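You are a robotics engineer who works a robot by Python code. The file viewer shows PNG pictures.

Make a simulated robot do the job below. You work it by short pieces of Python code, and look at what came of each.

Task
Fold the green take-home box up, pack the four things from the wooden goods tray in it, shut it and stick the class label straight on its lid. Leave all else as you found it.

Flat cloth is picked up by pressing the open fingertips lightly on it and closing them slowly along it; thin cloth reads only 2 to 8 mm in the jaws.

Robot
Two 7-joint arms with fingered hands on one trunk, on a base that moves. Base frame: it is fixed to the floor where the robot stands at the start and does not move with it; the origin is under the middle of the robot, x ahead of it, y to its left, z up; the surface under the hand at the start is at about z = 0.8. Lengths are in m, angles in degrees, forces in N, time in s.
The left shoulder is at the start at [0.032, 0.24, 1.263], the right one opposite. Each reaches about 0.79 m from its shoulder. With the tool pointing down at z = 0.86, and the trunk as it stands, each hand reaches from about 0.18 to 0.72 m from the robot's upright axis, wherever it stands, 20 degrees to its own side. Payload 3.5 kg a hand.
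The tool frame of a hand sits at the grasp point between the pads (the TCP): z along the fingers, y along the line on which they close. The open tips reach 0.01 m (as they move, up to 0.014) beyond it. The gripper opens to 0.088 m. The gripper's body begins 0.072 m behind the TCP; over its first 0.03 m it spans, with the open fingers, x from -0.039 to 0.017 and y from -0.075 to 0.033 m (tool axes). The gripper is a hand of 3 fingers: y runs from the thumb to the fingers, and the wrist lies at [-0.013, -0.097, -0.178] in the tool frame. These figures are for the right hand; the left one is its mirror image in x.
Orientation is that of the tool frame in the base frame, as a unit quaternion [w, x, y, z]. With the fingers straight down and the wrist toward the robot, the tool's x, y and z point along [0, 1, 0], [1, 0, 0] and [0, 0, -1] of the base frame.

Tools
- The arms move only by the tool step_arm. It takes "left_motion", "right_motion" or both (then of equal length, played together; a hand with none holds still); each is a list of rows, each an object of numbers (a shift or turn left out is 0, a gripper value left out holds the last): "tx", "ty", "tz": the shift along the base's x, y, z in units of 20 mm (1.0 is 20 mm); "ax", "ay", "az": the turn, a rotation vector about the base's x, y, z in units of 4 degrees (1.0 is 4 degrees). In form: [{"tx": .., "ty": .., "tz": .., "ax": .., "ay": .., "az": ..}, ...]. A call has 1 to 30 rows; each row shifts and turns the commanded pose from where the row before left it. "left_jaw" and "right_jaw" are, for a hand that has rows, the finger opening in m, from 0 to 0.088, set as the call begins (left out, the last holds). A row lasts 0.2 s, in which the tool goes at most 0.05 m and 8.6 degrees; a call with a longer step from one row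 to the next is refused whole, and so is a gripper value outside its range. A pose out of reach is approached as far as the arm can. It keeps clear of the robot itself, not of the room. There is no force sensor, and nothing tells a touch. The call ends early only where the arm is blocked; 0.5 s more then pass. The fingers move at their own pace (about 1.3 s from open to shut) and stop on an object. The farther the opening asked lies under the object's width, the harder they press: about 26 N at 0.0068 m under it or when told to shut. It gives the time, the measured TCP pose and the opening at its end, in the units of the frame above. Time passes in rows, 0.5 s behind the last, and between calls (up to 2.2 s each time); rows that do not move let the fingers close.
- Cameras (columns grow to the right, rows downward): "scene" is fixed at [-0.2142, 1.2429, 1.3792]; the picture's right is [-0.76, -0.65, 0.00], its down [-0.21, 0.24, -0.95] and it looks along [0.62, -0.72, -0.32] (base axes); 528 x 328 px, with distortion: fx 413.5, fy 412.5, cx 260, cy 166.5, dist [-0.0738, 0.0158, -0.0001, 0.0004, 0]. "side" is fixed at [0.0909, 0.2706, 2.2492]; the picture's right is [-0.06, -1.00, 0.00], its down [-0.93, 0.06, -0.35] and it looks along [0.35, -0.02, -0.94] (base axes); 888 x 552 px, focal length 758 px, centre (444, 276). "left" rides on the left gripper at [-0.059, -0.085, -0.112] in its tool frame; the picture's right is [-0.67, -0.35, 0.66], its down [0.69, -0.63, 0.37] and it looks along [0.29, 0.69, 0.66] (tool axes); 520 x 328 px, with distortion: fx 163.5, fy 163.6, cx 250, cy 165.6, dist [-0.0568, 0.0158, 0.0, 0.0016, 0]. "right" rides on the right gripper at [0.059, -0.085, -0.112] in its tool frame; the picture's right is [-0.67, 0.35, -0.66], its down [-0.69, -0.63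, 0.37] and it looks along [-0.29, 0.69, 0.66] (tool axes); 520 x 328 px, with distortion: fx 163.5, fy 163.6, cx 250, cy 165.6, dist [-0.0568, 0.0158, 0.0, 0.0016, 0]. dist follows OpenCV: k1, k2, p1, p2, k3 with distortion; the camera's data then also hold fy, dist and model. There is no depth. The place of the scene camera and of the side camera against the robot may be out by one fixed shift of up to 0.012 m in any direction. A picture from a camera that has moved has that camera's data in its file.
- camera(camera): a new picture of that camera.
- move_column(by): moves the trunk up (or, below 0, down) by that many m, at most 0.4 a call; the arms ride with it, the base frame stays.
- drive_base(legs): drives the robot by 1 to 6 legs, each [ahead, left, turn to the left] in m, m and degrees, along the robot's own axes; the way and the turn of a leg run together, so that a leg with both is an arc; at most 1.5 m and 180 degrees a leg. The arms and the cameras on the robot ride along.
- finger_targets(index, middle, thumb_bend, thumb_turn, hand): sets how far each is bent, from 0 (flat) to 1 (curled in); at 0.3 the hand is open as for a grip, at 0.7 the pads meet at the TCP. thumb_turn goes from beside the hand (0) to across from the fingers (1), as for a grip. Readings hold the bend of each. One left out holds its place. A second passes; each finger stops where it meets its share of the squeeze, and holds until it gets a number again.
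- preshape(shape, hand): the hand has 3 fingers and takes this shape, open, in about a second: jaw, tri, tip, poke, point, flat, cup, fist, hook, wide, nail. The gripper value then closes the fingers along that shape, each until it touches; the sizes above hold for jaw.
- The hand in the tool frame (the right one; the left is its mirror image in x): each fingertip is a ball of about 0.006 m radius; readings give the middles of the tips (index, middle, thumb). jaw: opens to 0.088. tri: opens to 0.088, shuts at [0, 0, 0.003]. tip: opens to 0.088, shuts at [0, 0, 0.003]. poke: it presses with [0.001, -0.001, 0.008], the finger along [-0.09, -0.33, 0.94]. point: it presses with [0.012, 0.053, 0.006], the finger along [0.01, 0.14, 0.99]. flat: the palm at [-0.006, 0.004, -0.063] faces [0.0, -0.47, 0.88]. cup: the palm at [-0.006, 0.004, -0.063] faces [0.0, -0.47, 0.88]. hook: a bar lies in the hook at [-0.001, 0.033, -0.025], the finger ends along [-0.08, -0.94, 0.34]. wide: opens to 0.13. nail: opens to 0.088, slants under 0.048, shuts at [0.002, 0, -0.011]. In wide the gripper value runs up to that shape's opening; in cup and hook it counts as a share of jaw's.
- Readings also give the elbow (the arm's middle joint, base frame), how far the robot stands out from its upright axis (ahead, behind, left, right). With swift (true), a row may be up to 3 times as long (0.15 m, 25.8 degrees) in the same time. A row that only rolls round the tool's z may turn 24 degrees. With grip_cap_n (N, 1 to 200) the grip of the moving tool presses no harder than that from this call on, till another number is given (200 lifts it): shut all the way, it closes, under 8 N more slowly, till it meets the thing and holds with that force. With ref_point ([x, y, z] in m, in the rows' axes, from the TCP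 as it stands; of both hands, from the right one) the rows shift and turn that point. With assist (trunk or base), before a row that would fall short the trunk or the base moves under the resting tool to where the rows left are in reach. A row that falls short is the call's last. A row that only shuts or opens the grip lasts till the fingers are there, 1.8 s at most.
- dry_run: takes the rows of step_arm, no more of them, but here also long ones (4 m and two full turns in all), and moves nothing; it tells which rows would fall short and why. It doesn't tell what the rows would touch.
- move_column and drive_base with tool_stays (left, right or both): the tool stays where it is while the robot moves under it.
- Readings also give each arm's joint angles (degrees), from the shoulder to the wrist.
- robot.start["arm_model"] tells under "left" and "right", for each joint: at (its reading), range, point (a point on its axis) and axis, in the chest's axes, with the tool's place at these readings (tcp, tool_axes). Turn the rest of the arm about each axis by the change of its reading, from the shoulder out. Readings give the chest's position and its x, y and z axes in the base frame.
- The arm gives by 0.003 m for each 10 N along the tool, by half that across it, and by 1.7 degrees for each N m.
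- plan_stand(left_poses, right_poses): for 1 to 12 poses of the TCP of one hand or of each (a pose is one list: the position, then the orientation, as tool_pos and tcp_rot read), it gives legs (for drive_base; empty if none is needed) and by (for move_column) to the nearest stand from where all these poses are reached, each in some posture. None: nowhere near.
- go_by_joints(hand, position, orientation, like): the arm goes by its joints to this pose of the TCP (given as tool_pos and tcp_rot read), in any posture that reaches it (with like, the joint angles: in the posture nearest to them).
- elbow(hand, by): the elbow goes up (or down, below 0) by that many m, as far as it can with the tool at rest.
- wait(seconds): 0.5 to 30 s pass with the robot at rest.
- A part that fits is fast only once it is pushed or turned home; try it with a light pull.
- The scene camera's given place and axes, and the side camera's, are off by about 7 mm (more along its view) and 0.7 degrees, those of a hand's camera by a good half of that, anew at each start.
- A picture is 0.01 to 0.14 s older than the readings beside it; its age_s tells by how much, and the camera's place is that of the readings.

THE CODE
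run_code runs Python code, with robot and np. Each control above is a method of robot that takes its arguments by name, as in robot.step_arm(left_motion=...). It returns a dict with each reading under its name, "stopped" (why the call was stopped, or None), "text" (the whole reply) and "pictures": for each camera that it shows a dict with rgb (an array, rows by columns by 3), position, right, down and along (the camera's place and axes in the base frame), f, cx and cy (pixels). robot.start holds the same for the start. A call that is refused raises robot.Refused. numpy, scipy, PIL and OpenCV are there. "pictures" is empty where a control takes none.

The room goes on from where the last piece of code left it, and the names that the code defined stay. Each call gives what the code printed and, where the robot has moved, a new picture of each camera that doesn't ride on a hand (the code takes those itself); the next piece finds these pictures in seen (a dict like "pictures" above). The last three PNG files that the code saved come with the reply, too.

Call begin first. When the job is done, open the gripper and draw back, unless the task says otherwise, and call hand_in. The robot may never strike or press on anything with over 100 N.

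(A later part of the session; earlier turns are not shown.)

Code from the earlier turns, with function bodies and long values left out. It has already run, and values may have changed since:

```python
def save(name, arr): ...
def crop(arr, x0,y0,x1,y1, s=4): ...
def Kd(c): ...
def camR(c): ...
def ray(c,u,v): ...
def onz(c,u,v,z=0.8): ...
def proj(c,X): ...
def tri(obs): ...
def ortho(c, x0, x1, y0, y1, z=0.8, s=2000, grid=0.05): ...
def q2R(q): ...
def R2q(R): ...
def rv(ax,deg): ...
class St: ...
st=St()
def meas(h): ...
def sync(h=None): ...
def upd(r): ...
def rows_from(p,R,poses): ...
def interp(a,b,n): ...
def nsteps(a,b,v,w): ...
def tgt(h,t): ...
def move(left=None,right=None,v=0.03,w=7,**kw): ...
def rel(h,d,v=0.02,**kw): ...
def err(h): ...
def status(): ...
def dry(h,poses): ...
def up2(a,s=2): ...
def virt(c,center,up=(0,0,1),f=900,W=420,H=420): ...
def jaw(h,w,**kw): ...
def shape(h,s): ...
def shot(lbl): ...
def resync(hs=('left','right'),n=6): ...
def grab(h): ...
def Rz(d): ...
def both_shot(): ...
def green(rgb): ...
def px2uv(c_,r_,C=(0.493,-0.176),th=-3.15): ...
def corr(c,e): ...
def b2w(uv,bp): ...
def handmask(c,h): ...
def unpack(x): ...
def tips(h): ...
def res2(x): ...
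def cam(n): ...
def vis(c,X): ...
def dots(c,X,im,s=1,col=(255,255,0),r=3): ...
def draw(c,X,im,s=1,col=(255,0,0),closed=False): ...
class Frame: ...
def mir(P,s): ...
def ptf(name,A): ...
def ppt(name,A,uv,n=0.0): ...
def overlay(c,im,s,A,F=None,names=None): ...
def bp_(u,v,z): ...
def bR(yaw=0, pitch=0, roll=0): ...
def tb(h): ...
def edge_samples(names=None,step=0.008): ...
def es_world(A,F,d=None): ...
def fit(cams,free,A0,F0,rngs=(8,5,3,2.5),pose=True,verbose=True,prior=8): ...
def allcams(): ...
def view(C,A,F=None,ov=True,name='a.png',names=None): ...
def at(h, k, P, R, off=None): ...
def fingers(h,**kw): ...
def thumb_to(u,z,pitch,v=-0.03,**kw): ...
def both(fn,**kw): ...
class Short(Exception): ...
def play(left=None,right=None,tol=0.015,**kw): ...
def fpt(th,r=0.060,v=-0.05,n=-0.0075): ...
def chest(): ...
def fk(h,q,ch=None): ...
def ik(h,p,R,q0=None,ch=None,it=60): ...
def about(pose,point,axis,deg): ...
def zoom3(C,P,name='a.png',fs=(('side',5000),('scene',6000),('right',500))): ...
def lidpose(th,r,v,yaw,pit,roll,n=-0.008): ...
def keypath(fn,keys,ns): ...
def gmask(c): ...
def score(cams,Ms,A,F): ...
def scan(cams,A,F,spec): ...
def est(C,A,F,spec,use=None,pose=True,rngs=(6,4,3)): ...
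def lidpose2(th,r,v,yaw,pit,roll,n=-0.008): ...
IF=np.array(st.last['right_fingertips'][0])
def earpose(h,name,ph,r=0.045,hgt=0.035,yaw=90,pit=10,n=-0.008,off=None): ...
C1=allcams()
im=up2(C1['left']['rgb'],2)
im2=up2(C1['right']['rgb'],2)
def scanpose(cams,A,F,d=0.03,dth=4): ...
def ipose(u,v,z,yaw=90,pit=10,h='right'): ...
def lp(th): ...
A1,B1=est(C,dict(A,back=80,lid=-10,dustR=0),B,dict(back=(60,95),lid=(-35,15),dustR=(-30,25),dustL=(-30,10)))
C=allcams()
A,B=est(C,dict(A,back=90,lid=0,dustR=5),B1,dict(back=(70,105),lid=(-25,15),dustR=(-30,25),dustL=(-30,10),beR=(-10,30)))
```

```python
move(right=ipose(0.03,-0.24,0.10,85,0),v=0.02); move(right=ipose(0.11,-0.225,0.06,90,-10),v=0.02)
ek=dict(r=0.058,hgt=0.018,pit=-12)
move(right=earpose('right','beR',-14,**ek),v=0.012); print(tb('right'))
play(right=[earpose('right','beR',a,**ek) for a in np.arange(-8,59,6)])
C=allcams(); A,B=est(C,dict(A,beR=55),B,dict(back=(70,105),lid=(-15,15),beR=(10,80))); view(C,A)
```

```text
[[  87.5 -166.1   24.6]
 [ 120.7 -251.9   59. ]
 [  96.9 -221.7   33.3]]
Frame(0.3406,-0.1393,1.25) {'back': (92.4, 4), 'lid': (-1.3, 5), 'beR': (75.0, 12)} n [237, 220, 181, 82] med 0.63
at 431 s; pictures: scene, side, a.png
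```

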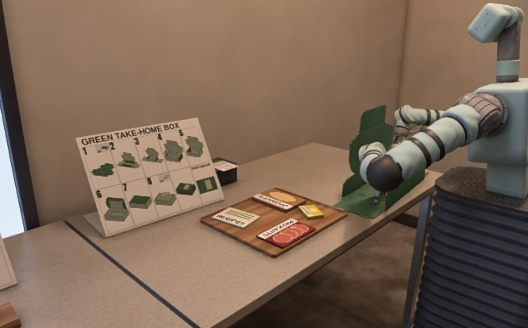

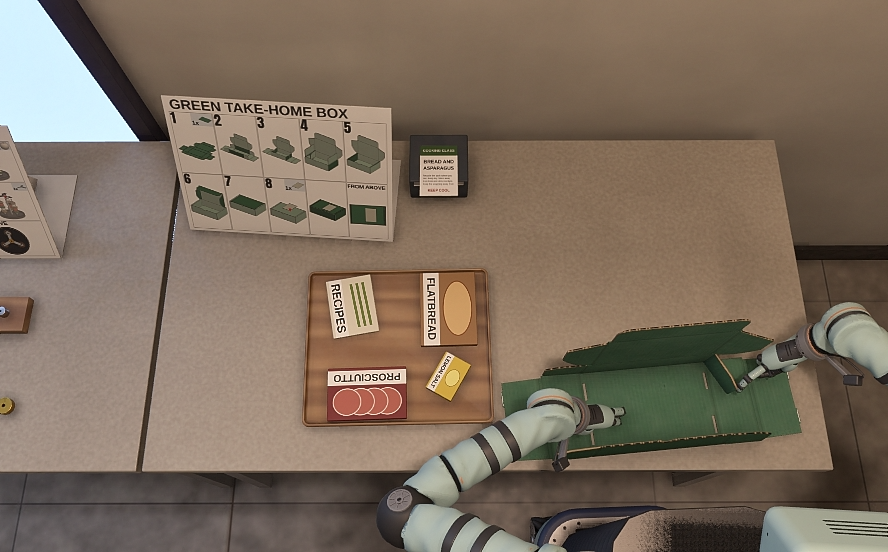

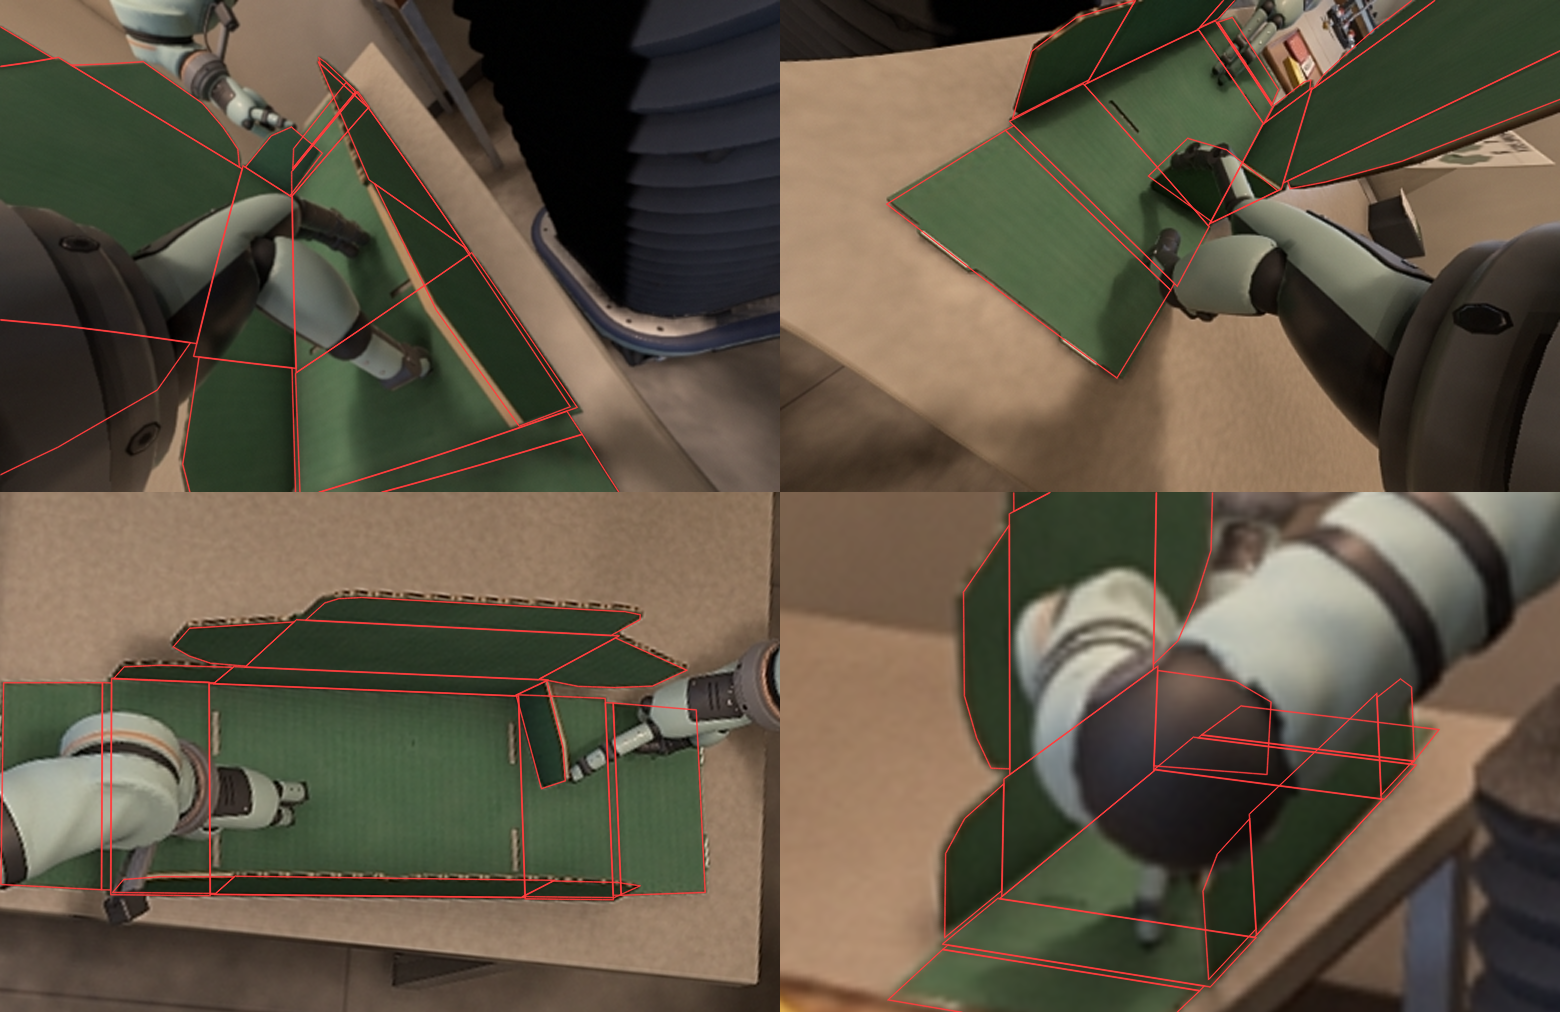

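```python
print(IF,st.last['right_fingertips'],st.last['right_bend']); print(tb('right'),err('right'))
im=up2(C['right']['rgb'],4); dots(C['right'],tips('right'),im,4); save('a.png',im[200:900,800:1600])
```

```text
[ 0.0092  0.0771 -0.0156] [[0.0386, 0.0812, -0.0382], [-0.0082, -0.0088, -0.0411], [0.0157, 0.0259, -0.0221]] [0.0, 0.95, 0.99, 0.87]
[[  11.2 -147.6   48.5]
 [  57.5 -235.4   69.8]
 [  33.7 -205.1   44.1]] (array([1.9, 0.4, 0.1]), array([ 0.2, -0. , -0.4]))
at 431 s; pictures: a.png
```

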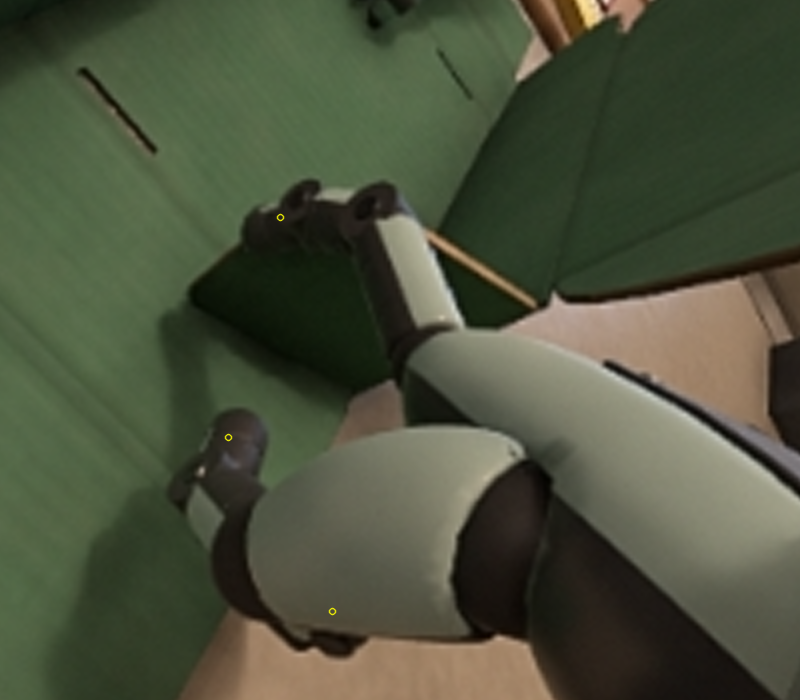

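```python
move(right=st.cmd['right'][0]+B.R@np.array([0,-0.05,0.02]),v=0.015)
shape('right','point'); upd(robot.wait(seconds=1)); print(st.last['right_fingertips'])
IF=np.array([0.012,0.054,-0.001])
C=allcams(); A,B=est(C,dict(A,beR=50),B,dict(back=(70,105),lid=(-15,15),beR=(10,80)))
ek=dict(r=0.055,hgt=0.022,pit=15)
A_=dict(A); A['back']=90
move(right=earpose('right','beR',A_['beR']-18,**ek),v=0.012)
for a0,a1 in ((A_['beR']-12,90),(95,132)):
    play(right=[earpose('right','beR',a,**ek) for a in np.linspace(a0,a1,8)]); print(st.last['right_fingertips'][0],err('right')[0])
C=allcams(); A,B=est(C,dict(A,beR=130),B,dict(back=(70,105),lid=(-15,15),beR=(100,150))); view(C,A)
```

```text
[[0.0119, 0.0522, -0.0003], [-0.0086, -0.0049, -0.0481], [0.0157, 0.0259, -0.0221]]
Frame(0.3406,-0.1382,1.37) {'back': (92.7, 3), 'lid': (-1.6, 6), 'beR': (47.9, 14)} n [246, 221, 184, 92] med 0.7
[0.012, 0.0529, 0.0001] [1.3 0.8 1. ]
[0.012, 0.0529, 0.0001] [0.1 1.4 0.1]
Frame(0.3408,-0.1398,1.27) {'back': (89.6, 10), 'lid': (1.1, 2), 'beR': (147.0, 13)} n [244, 205, 178, 72] med 0.56
at 445 s; pictures: scene, side, a.png
```

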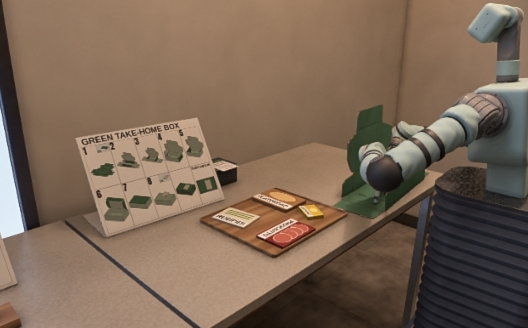

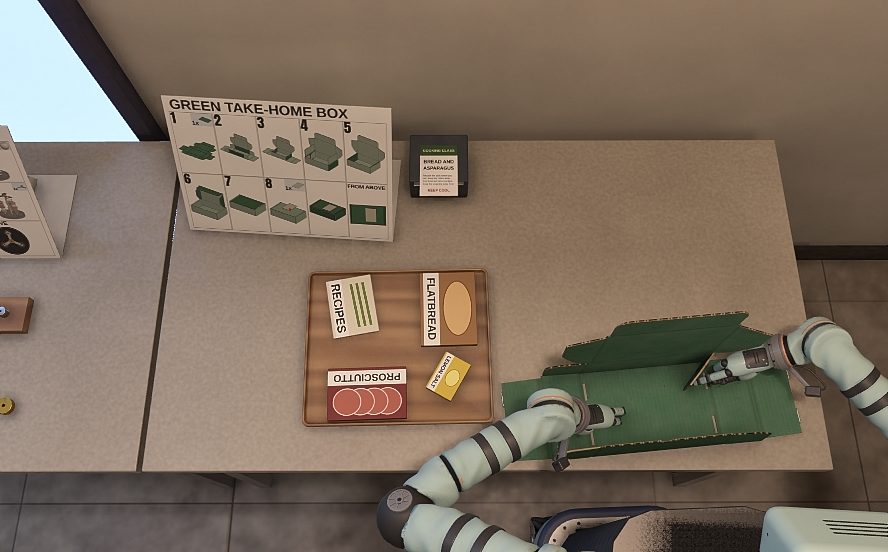

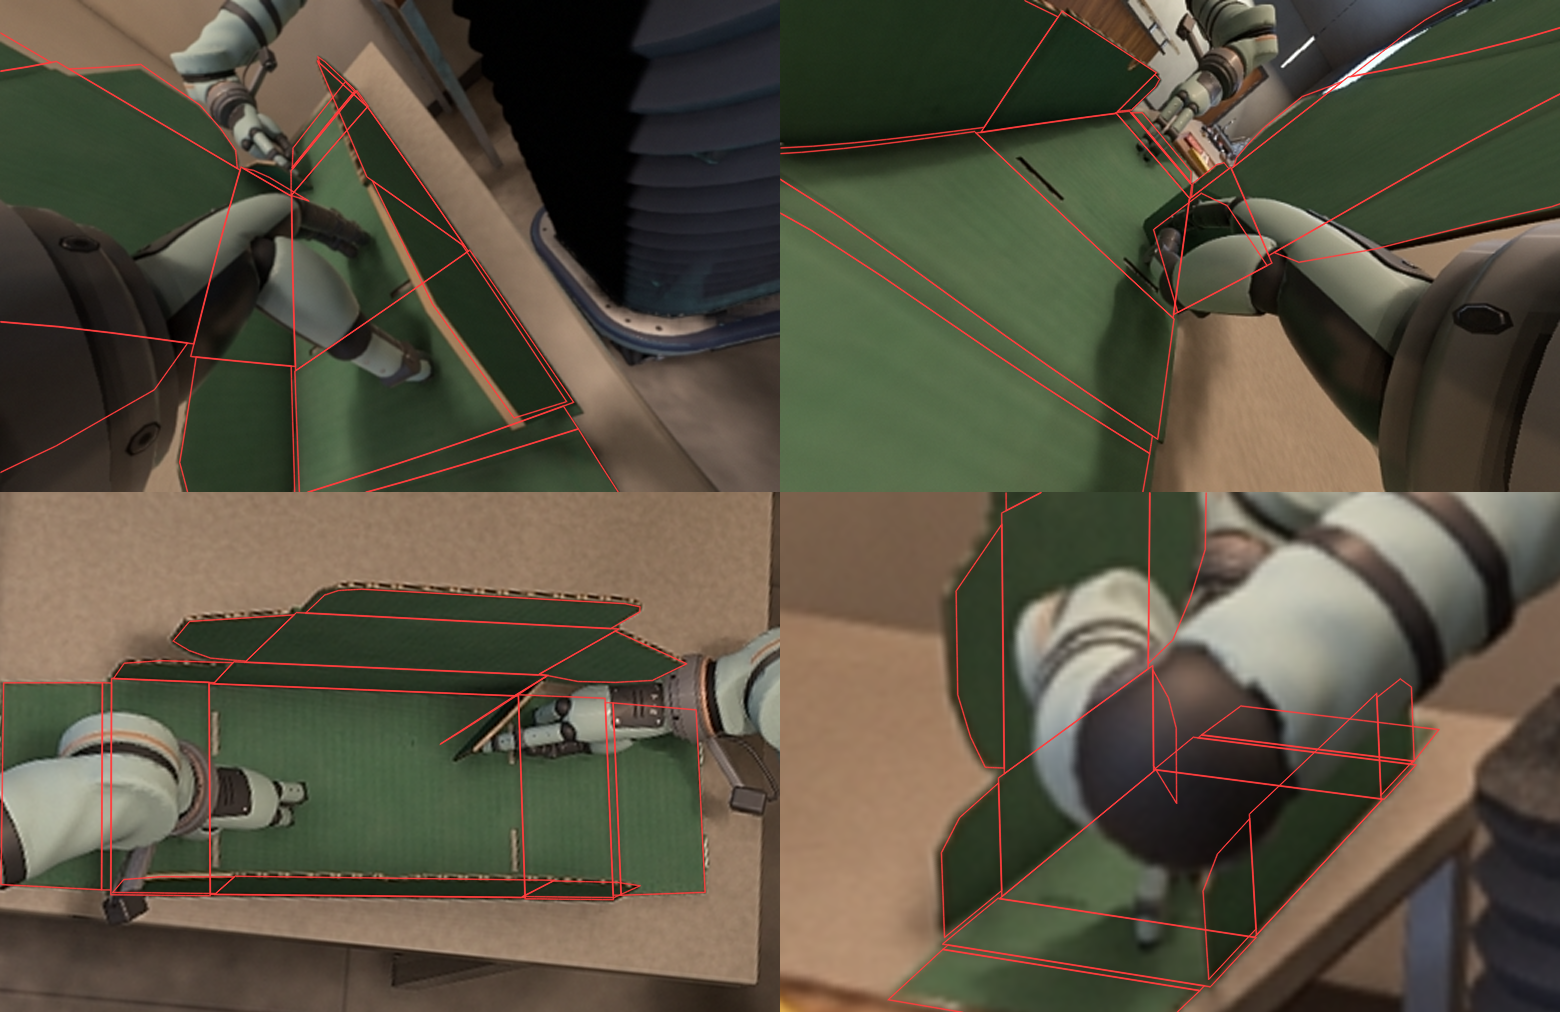

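```python
A['back']=90
play(right=[earpose('right','beR',a,**ek) for a in np.linspace(124,62,7)])
move(right=ipose(0.02,-0.24,0.04,90,15),v=0.02)
move(right=ipose(-0.11,-0.235,0.04,88,15),v=0.02)
C=allcams(); A,B=est(C,dict(A,beR=90),B,dict(back=(70,105),lid=(-15,15),beR=(70,115),front=(85,100)))
ek=dict(r=0.058,hgt=0.018,pit=15)
move(right=earpose('right','feR',-14,**ek),v=0.012)
play(right=[earpose('right','feR',a,**ek) for a in np.arange(-8,41,6)]); print(st.last['right_fingertips'][0],err('right')[0])
C=allcams(); A,B=est(C,dict(A,feR=40),B,dict(front=(80,115),feR=(0,70))); view(C,A)
```

```text
Frame(0.3411,-0.1400,1.33) {'back': (88.4, 4), 'lid': (-1.3, 2), 'beR': (102.7, 10), 'front': (93.2, 161)} n [259, 223, 193, 156] med 0.58
[0.0109, 0.052, -0.0004] [1.4 0.4 0.1]
Frame(0.3414,-0.1394,1.45) {'front': (90.0, 127), 'feR': (-2.5, 43)} n [206, 217, 177, 171] med 0.57
at 462 s; pictures: scene, side, a.png
```

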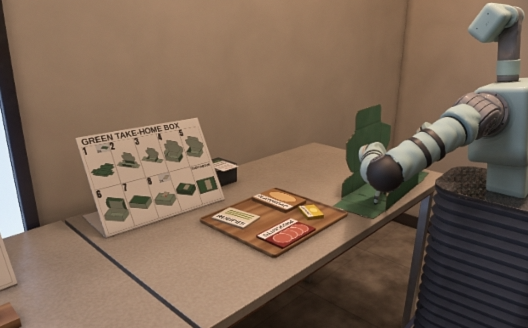

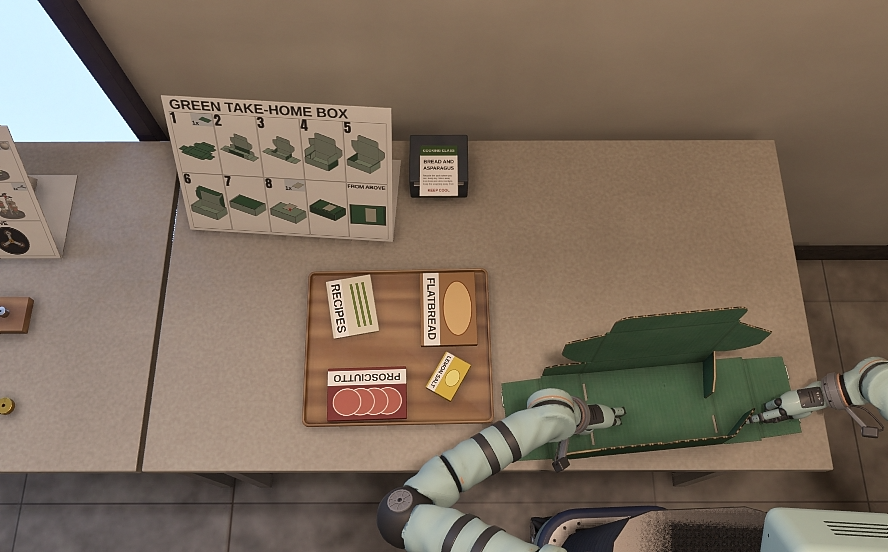

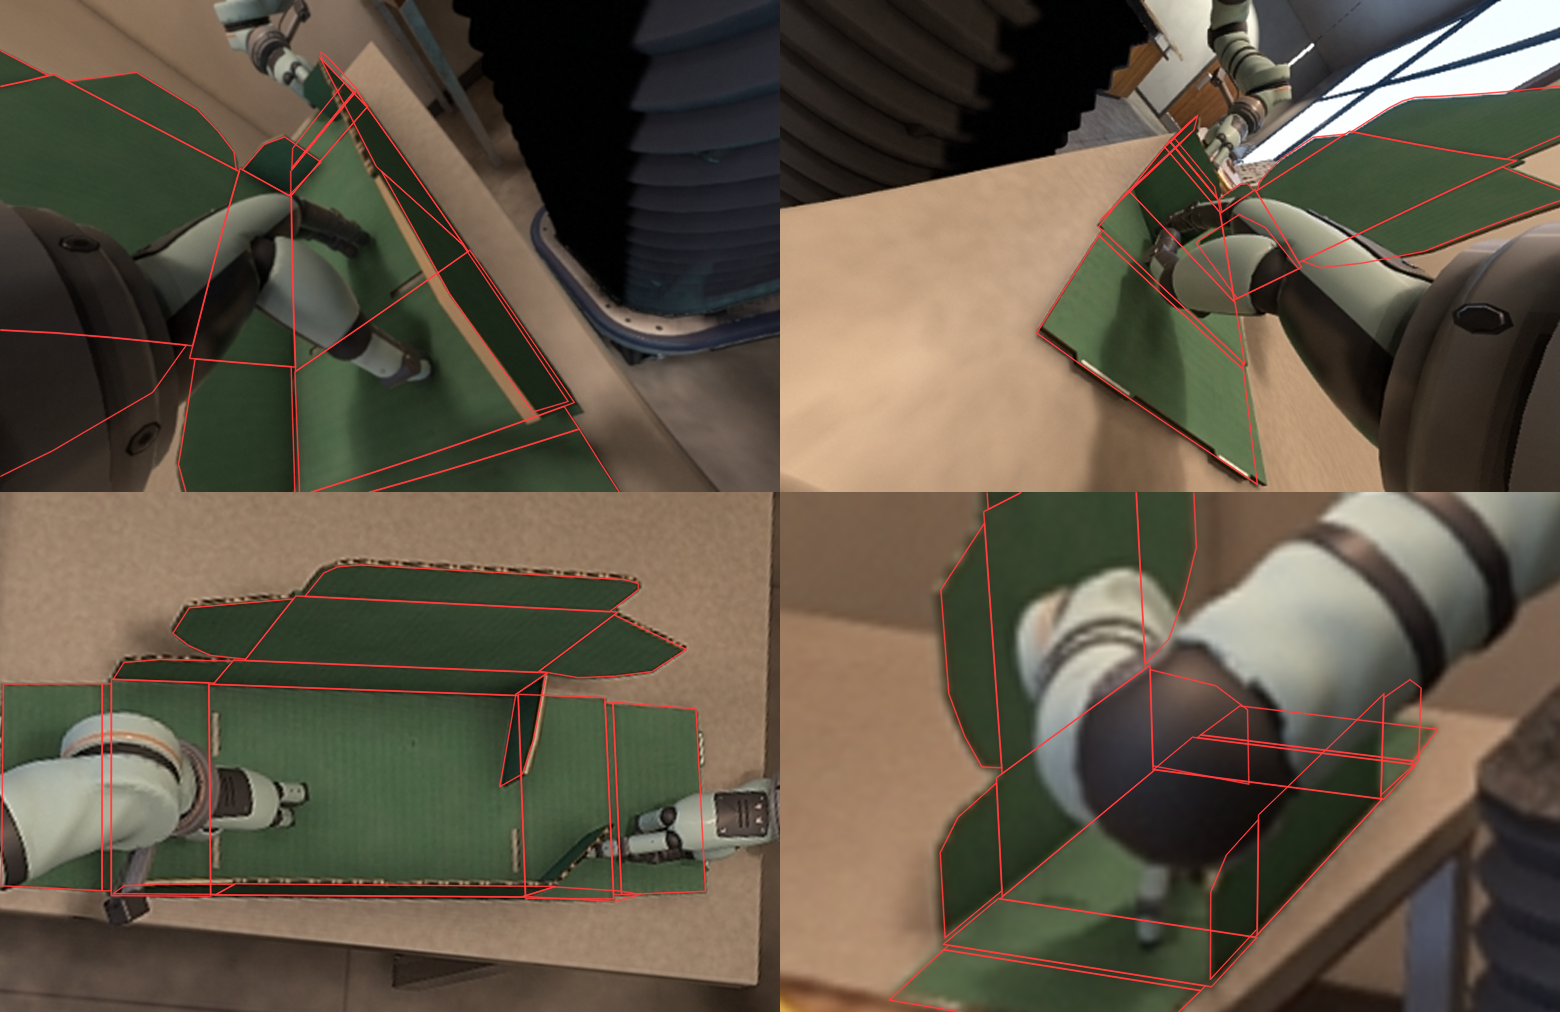

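```python
A['front']=91
play(right=[earpose('right','feR',a,**ek) for a in np.arange(46,119,6)]); print(st.last['right_fingertips'][0],err('right')[0])
play(right=[earpose('right','feR',a,**ek) for a in np.linspace(110,55,6)])
move(right=ipose(-0.02,-0.22,0.06,88,15),v=0.02)
C=allcams(); A,B=est(C,dict(A,feR=88),B,dict(front=(80,105),feR=(65,110),beR=(80,110))); view(C,A)
```

```text
[0.0121, 0.0536, -0.0004] [2.3 0.5 1.3]
Frame(0.3414,-0.1398,1.54) {'front': (88.2, 82), 'feR': (92.9, 17), 'beR': (102.3, 13)} n [167, 213, 162, 105] med 0.69
at 473 s; pictures: scene, side, a.png
```

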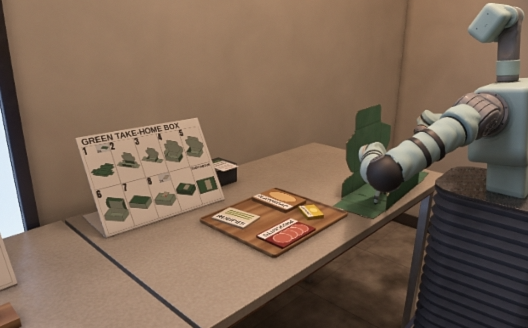

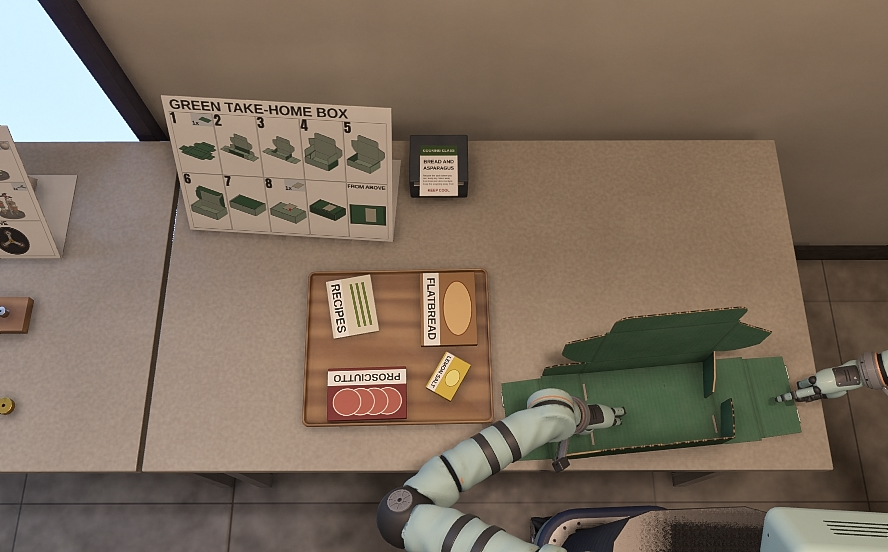

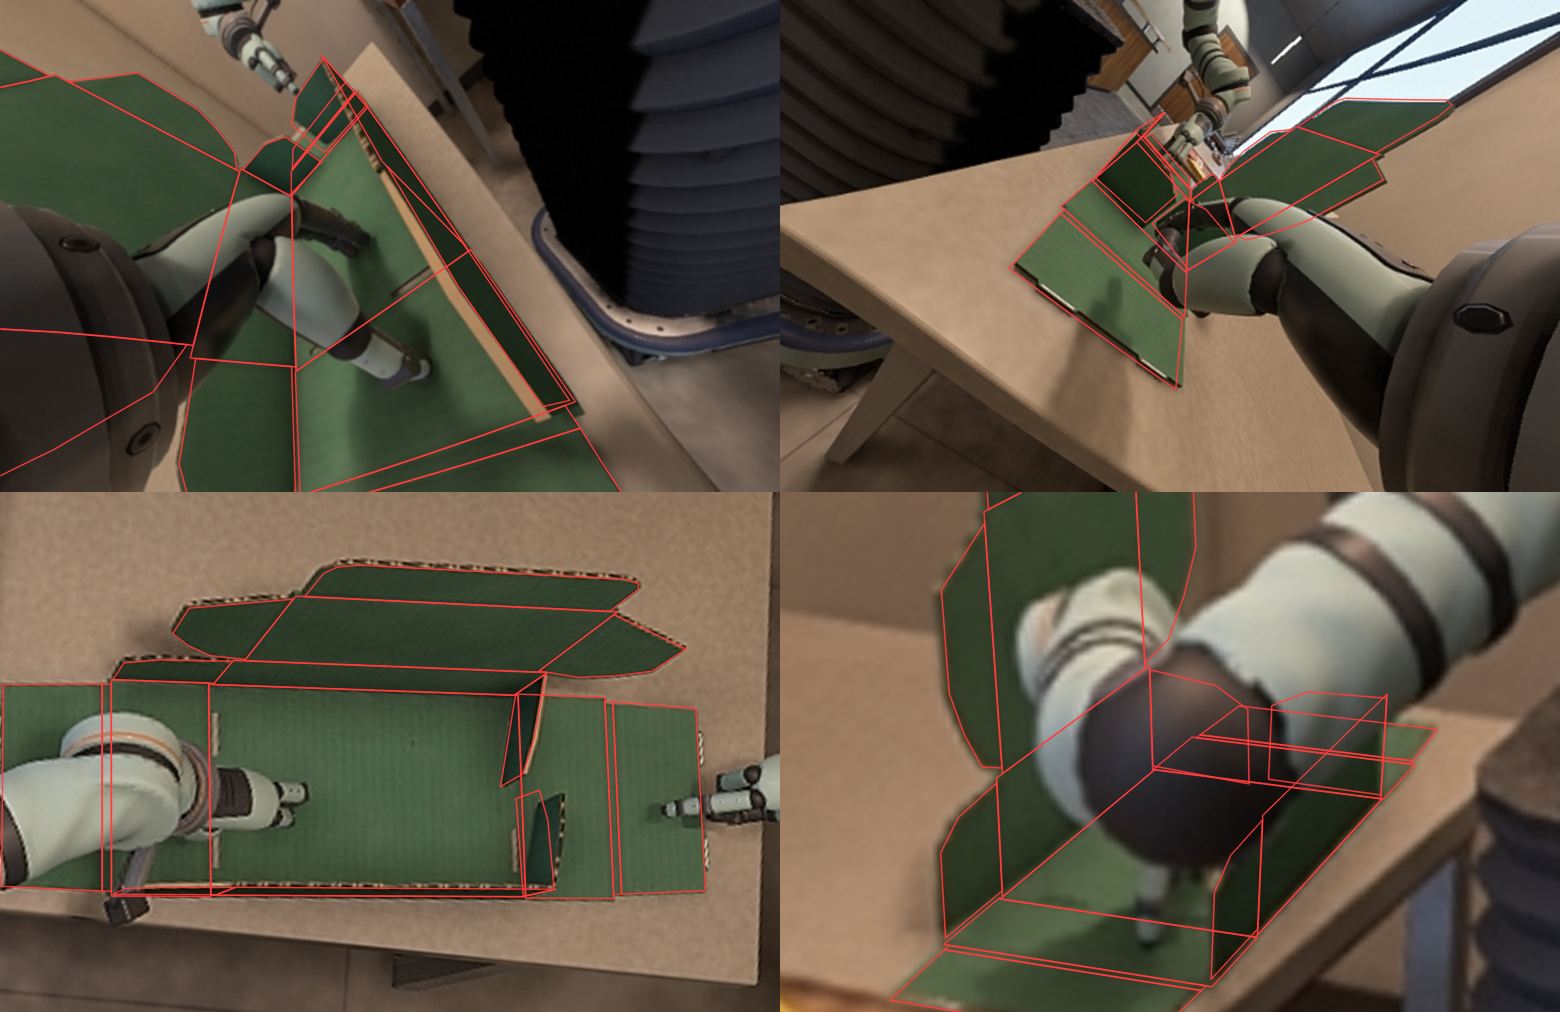

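```python
A['feR']=82
ek2=dict(r=0.047,hgt=0.052,pit=-15,yaw=68,n=0.009)
P=earpose('right','beR',112,**ek2)
move(right=(st.cmd['right'][0]+[0,0,0.05],st.cmd['right'][1]))
move(right=(P[0]+[0,0,0.045],P[1]),v=0.02); move(right=P,v=0.01)
play(right=[earpose('right','beR',a,**ek2) for a in np.linspace(106,66,8)])
play(right=[earpose('right','beR',a,**ek2) for a in np.linspace(74,104,4)])
rel('right',[0,0,0.05]); move(right=ipose(0.0,-0.20,0.11,70,0))
C=allcams(); A,B=est(C,dict(A,beR=88),B,dict(back=(80,100),lid=(-10,10),beR=(70,105))); view(C,A)
```

```text
Frame(0.3413,-0.1395,1.49) {'back': (88.3, 3), 'lid': (-1.1, 6), 'beR': (85.6, 15)} n [169, 216, 165, 139] med 0.62
at 488 s; pictures: scene, side, a.png
```

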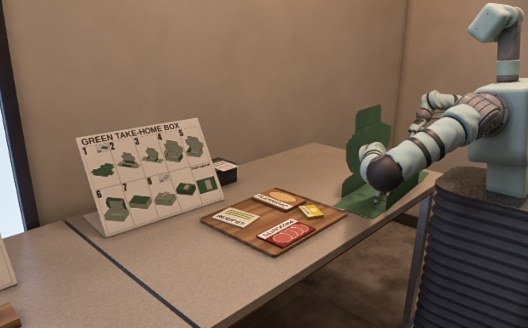

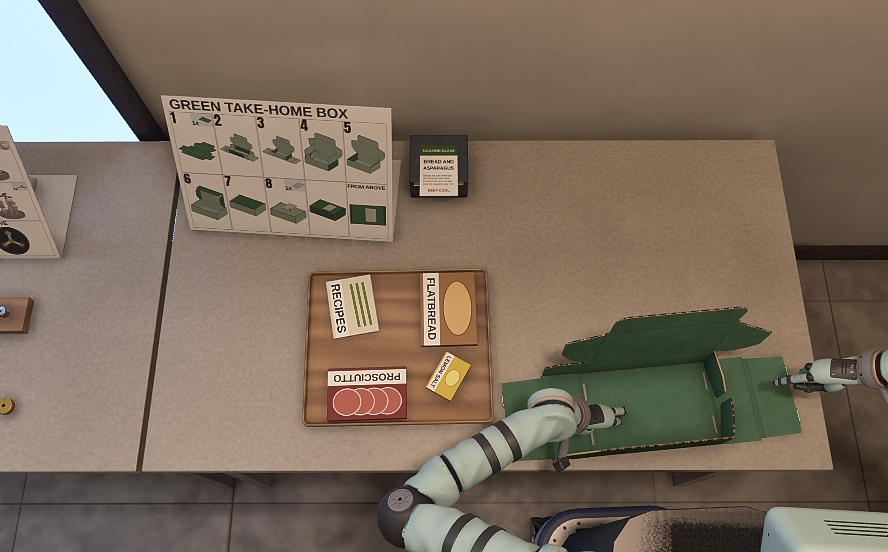

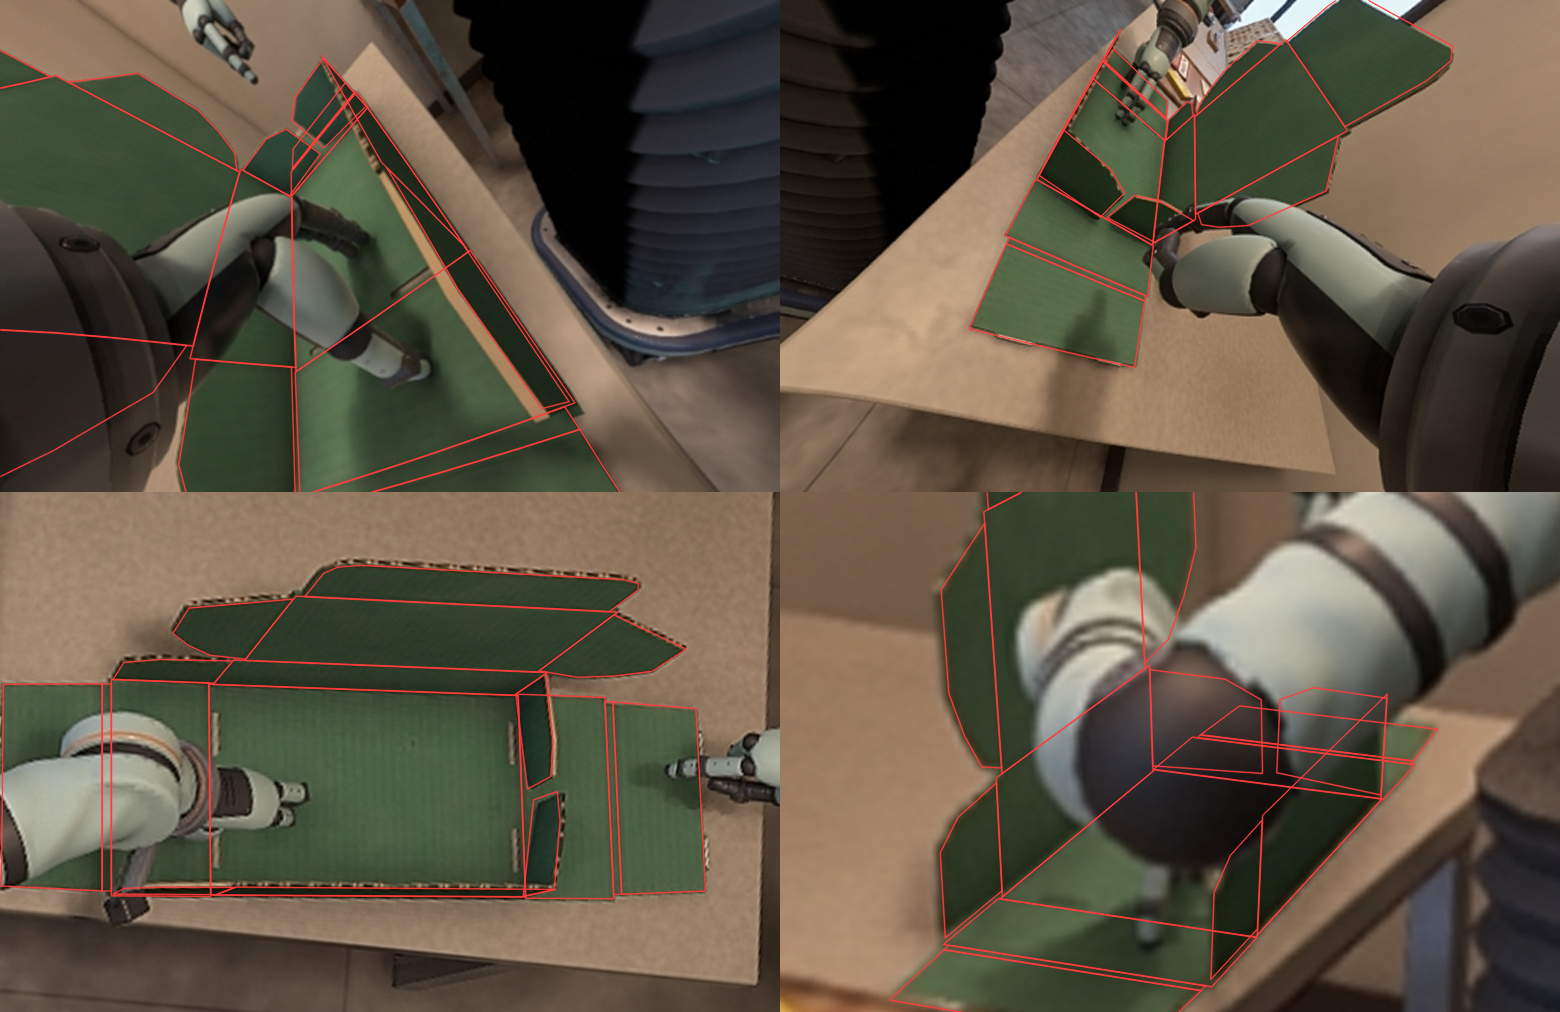

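```python
A['feR']=80; A['front']=89
move(right=ipose(-0.02,-0.20,0.06,88,15),v=0.02)
move(right=earpose('right','feR',62,**ek),v=0.015)
play(right=[earpose('right','feR',a,**ek) for a in list(np.linspace(70,129,9))+[129,129]+list(np.linspace(120,60,6))])
move(right=ipose(-0.02,-0.21,0.05,88,15),v=0.02); move(right=ipose(-0.02,-0.21,0.13,85,0),v=0.02)
shape('right','jaw'); jaw('right',0.075)
move(right=(bp_(-0.01,-0.045,0.11),bR(80)),left=st.cmd['left'][0]+[0,0,0.025])
move(right=bp_(-0.01,-0.045,0.03),left=(bp_(0.0,0.24,0.09),bR(-88,10)),v=0.015)
move(right=bp_(-0.01,-0.045,0.007),v=0.005); print(err('right'))
shape('left','point'); upd(robot.wait(seconds=1)); print(st.last['left_fingertips'])
move(left=ipose(0.115,0.225,0.06,90,15,'left'),v=0.02)
C=allcams(); A,B=est(C,dict(A,feR=88),B,dict(back=(80,100),lid=(-10,10),front=(80,100),feR=(70,105),dustL=(-15,15))); view(C,A); status()
```

```text
(array([1.1, 3.2, 5.2]), array([ 0.9, -0.2, -0.3]))
[[-0.0114, 0.049, 0.0026], [0.0083, -0.0056, -0.0473], [-0.0151, 0.0266, -0.0221]]
Frame(0.3445,-0.1374,1.61) {'back': (91.3, 35), 'lid': (-4.2, 14), 'front': (91.4, 95), 'feR': (86.5, 7), 'dustL': (1.8, 43)} n [143, 201, 210, 111] med 0.69
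left [0.4619 0.1412 0.8441] err [ 0.9  0.6 -1. ] [ 0.3  0.1 -0.1] open 0.0 q [39.5, 63.4, -36.3, 73.6, 149.1, -86.9, -63.1] elb [0.1901, 0.3164, 1.0472]
right [ 0.334  -0.1826  0.8114] err [1.5 2.2 4.4] [ 1.1 -0.2 -0.2] open 0.0771 q [41.9, 36.2, -52.2, 114.0, 79.8, -74.5, 5.7] elb [0.1983, -0.5365, 0.958]
at 515 s; pictures: scene, side, a.png
```

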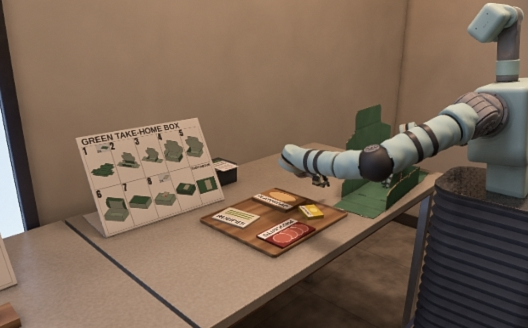

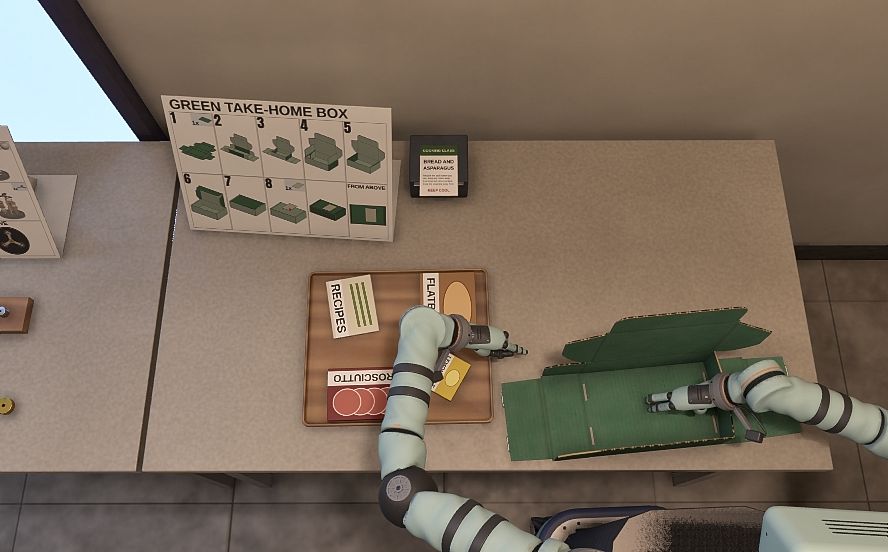

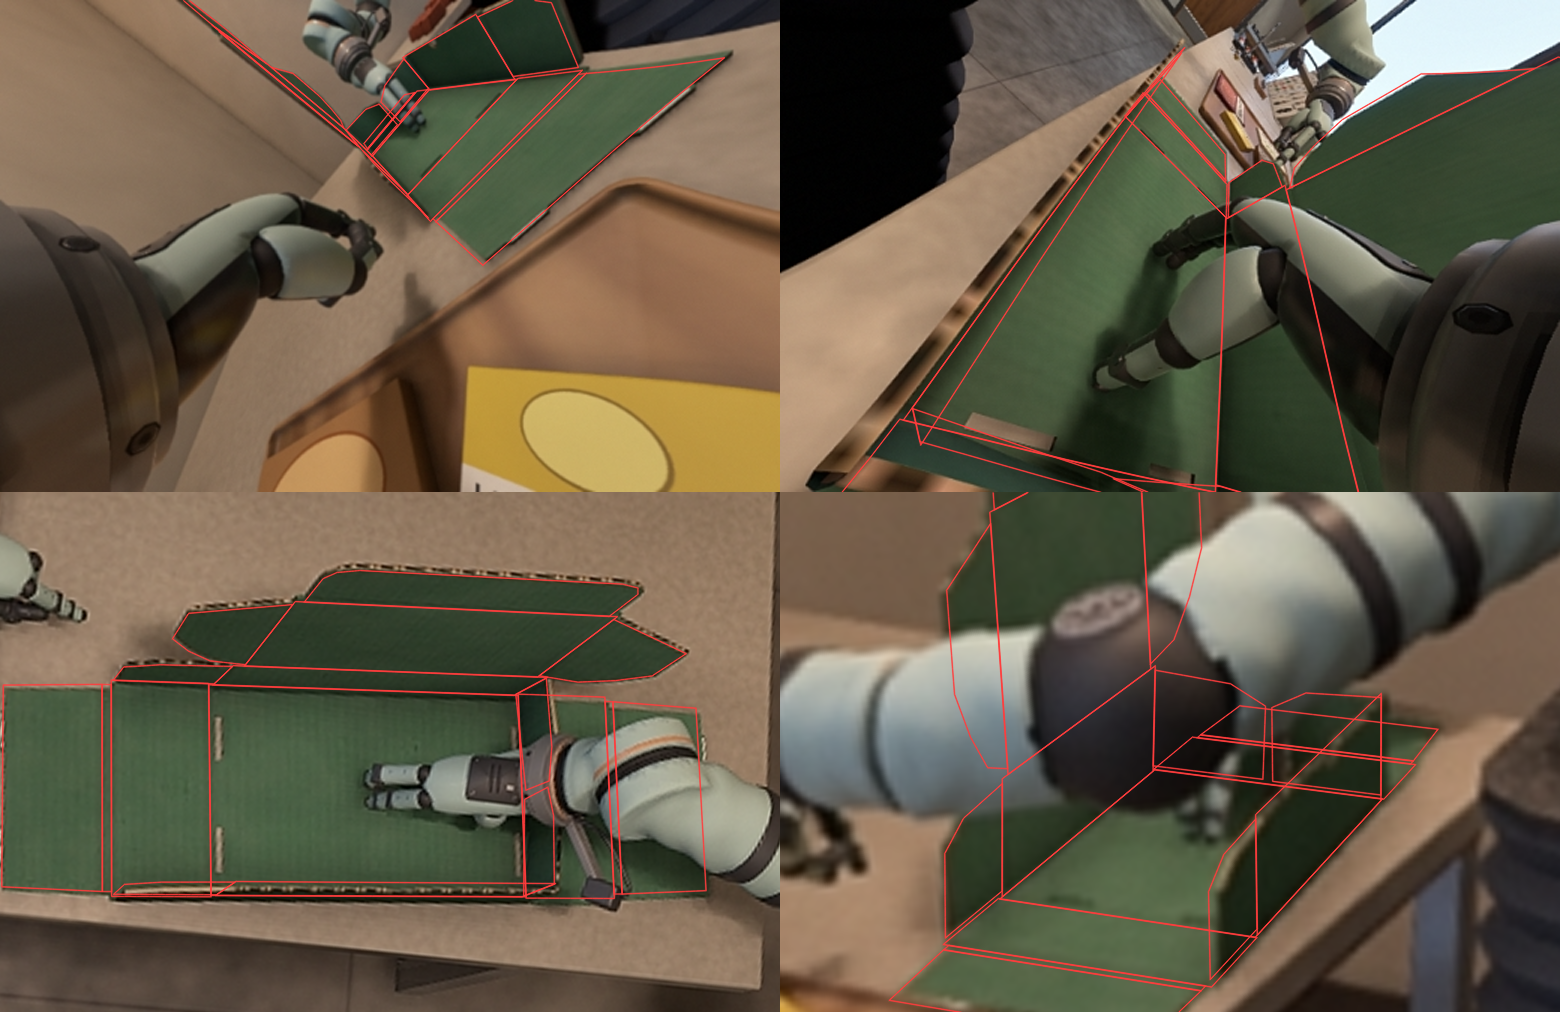

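```python
B=Frame(0.3413,-0.1395,1.49); A.update(back=89,lid=-1,front=88)
IF=np.array([0.0115,0.051,0.001])
ek=dict(r=0.057,hgt=0.02,pit=15,yaw=86)
move(left=earpose('left','beL',-16,**ek),v=0.012)
play(left=[earpose('left','beL',a,**ek) for a in list(np.arange(-8,123,6.5))+[122]+list(np.linspace(114,58,6))]); print(st.last['left_fingertips'][0],err('left')[0])
move(left=ipose(0.02,0.235,0.05,88,15,'left'),v=0.02)
move(left=ipose(-0.11,0.225,0.05,88,15,'left'),v=0.02)
move(left=earpose('left','feL',-16,**ek),v=0.012)
play(left=[earpose('left','feL',a,**ek) for a in list(np.arange(-8,129,6.8))+[128]+list(np.linspace(120,58,6))]); print(st.last['left_fingertips'][0],err('left')[0])
move(left=ipose(-0.02,0.22,0.06,88,15,'left'),v=0.02); move(left=ipose(0.02,0.24,0.12,80,0,'left'),v=0.02)
C=allcams(); A,B=est(C,dict(A,feL=88,beL=88),B,dict(back=(80,100),lid=(-10,10),front=(80,100),feL=(70,105),beL=(70,105))); view(C,A); status()
```

```text
[-0.0109, 0.0523, 0.0004] [ 1.2  1.9 -0.2]
[-0.0103, 0.0516, -0.0005] [-0.3  1.3 -0.6]
Frame(0.3413,-0.1381,1.37) {'back': (88.5, 15), 'lid': (-0.8, 1), 'front': (92.5, 71), 'feL': (79.6, 23), 'beL': (78.0, 19)} n [167, 199, 166, 40] med 0.62
left [0.3551 0.1534 0.9194] err [-1.1  0.2 -1.6] [-0.  -0.  -0.2] open 0.0804 q [22.2, 93.7, -27.1, 114.9, 137.7, -62.9, -43.9] elb [0.0968, 0.3727, 1.1685]
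right [ 0.3328 -0.1818  0.8117] err [0.3 3.  4.7] [ 0.6 -0.2 -0.2] open 0.0747 q [42.2, 36.1, -52.4, 113.7, 79.9, -74.9, 6.1] elb [0.2001, -0.5368, 0.9567]
at 538 s; pictures: scene, side, a.png
```

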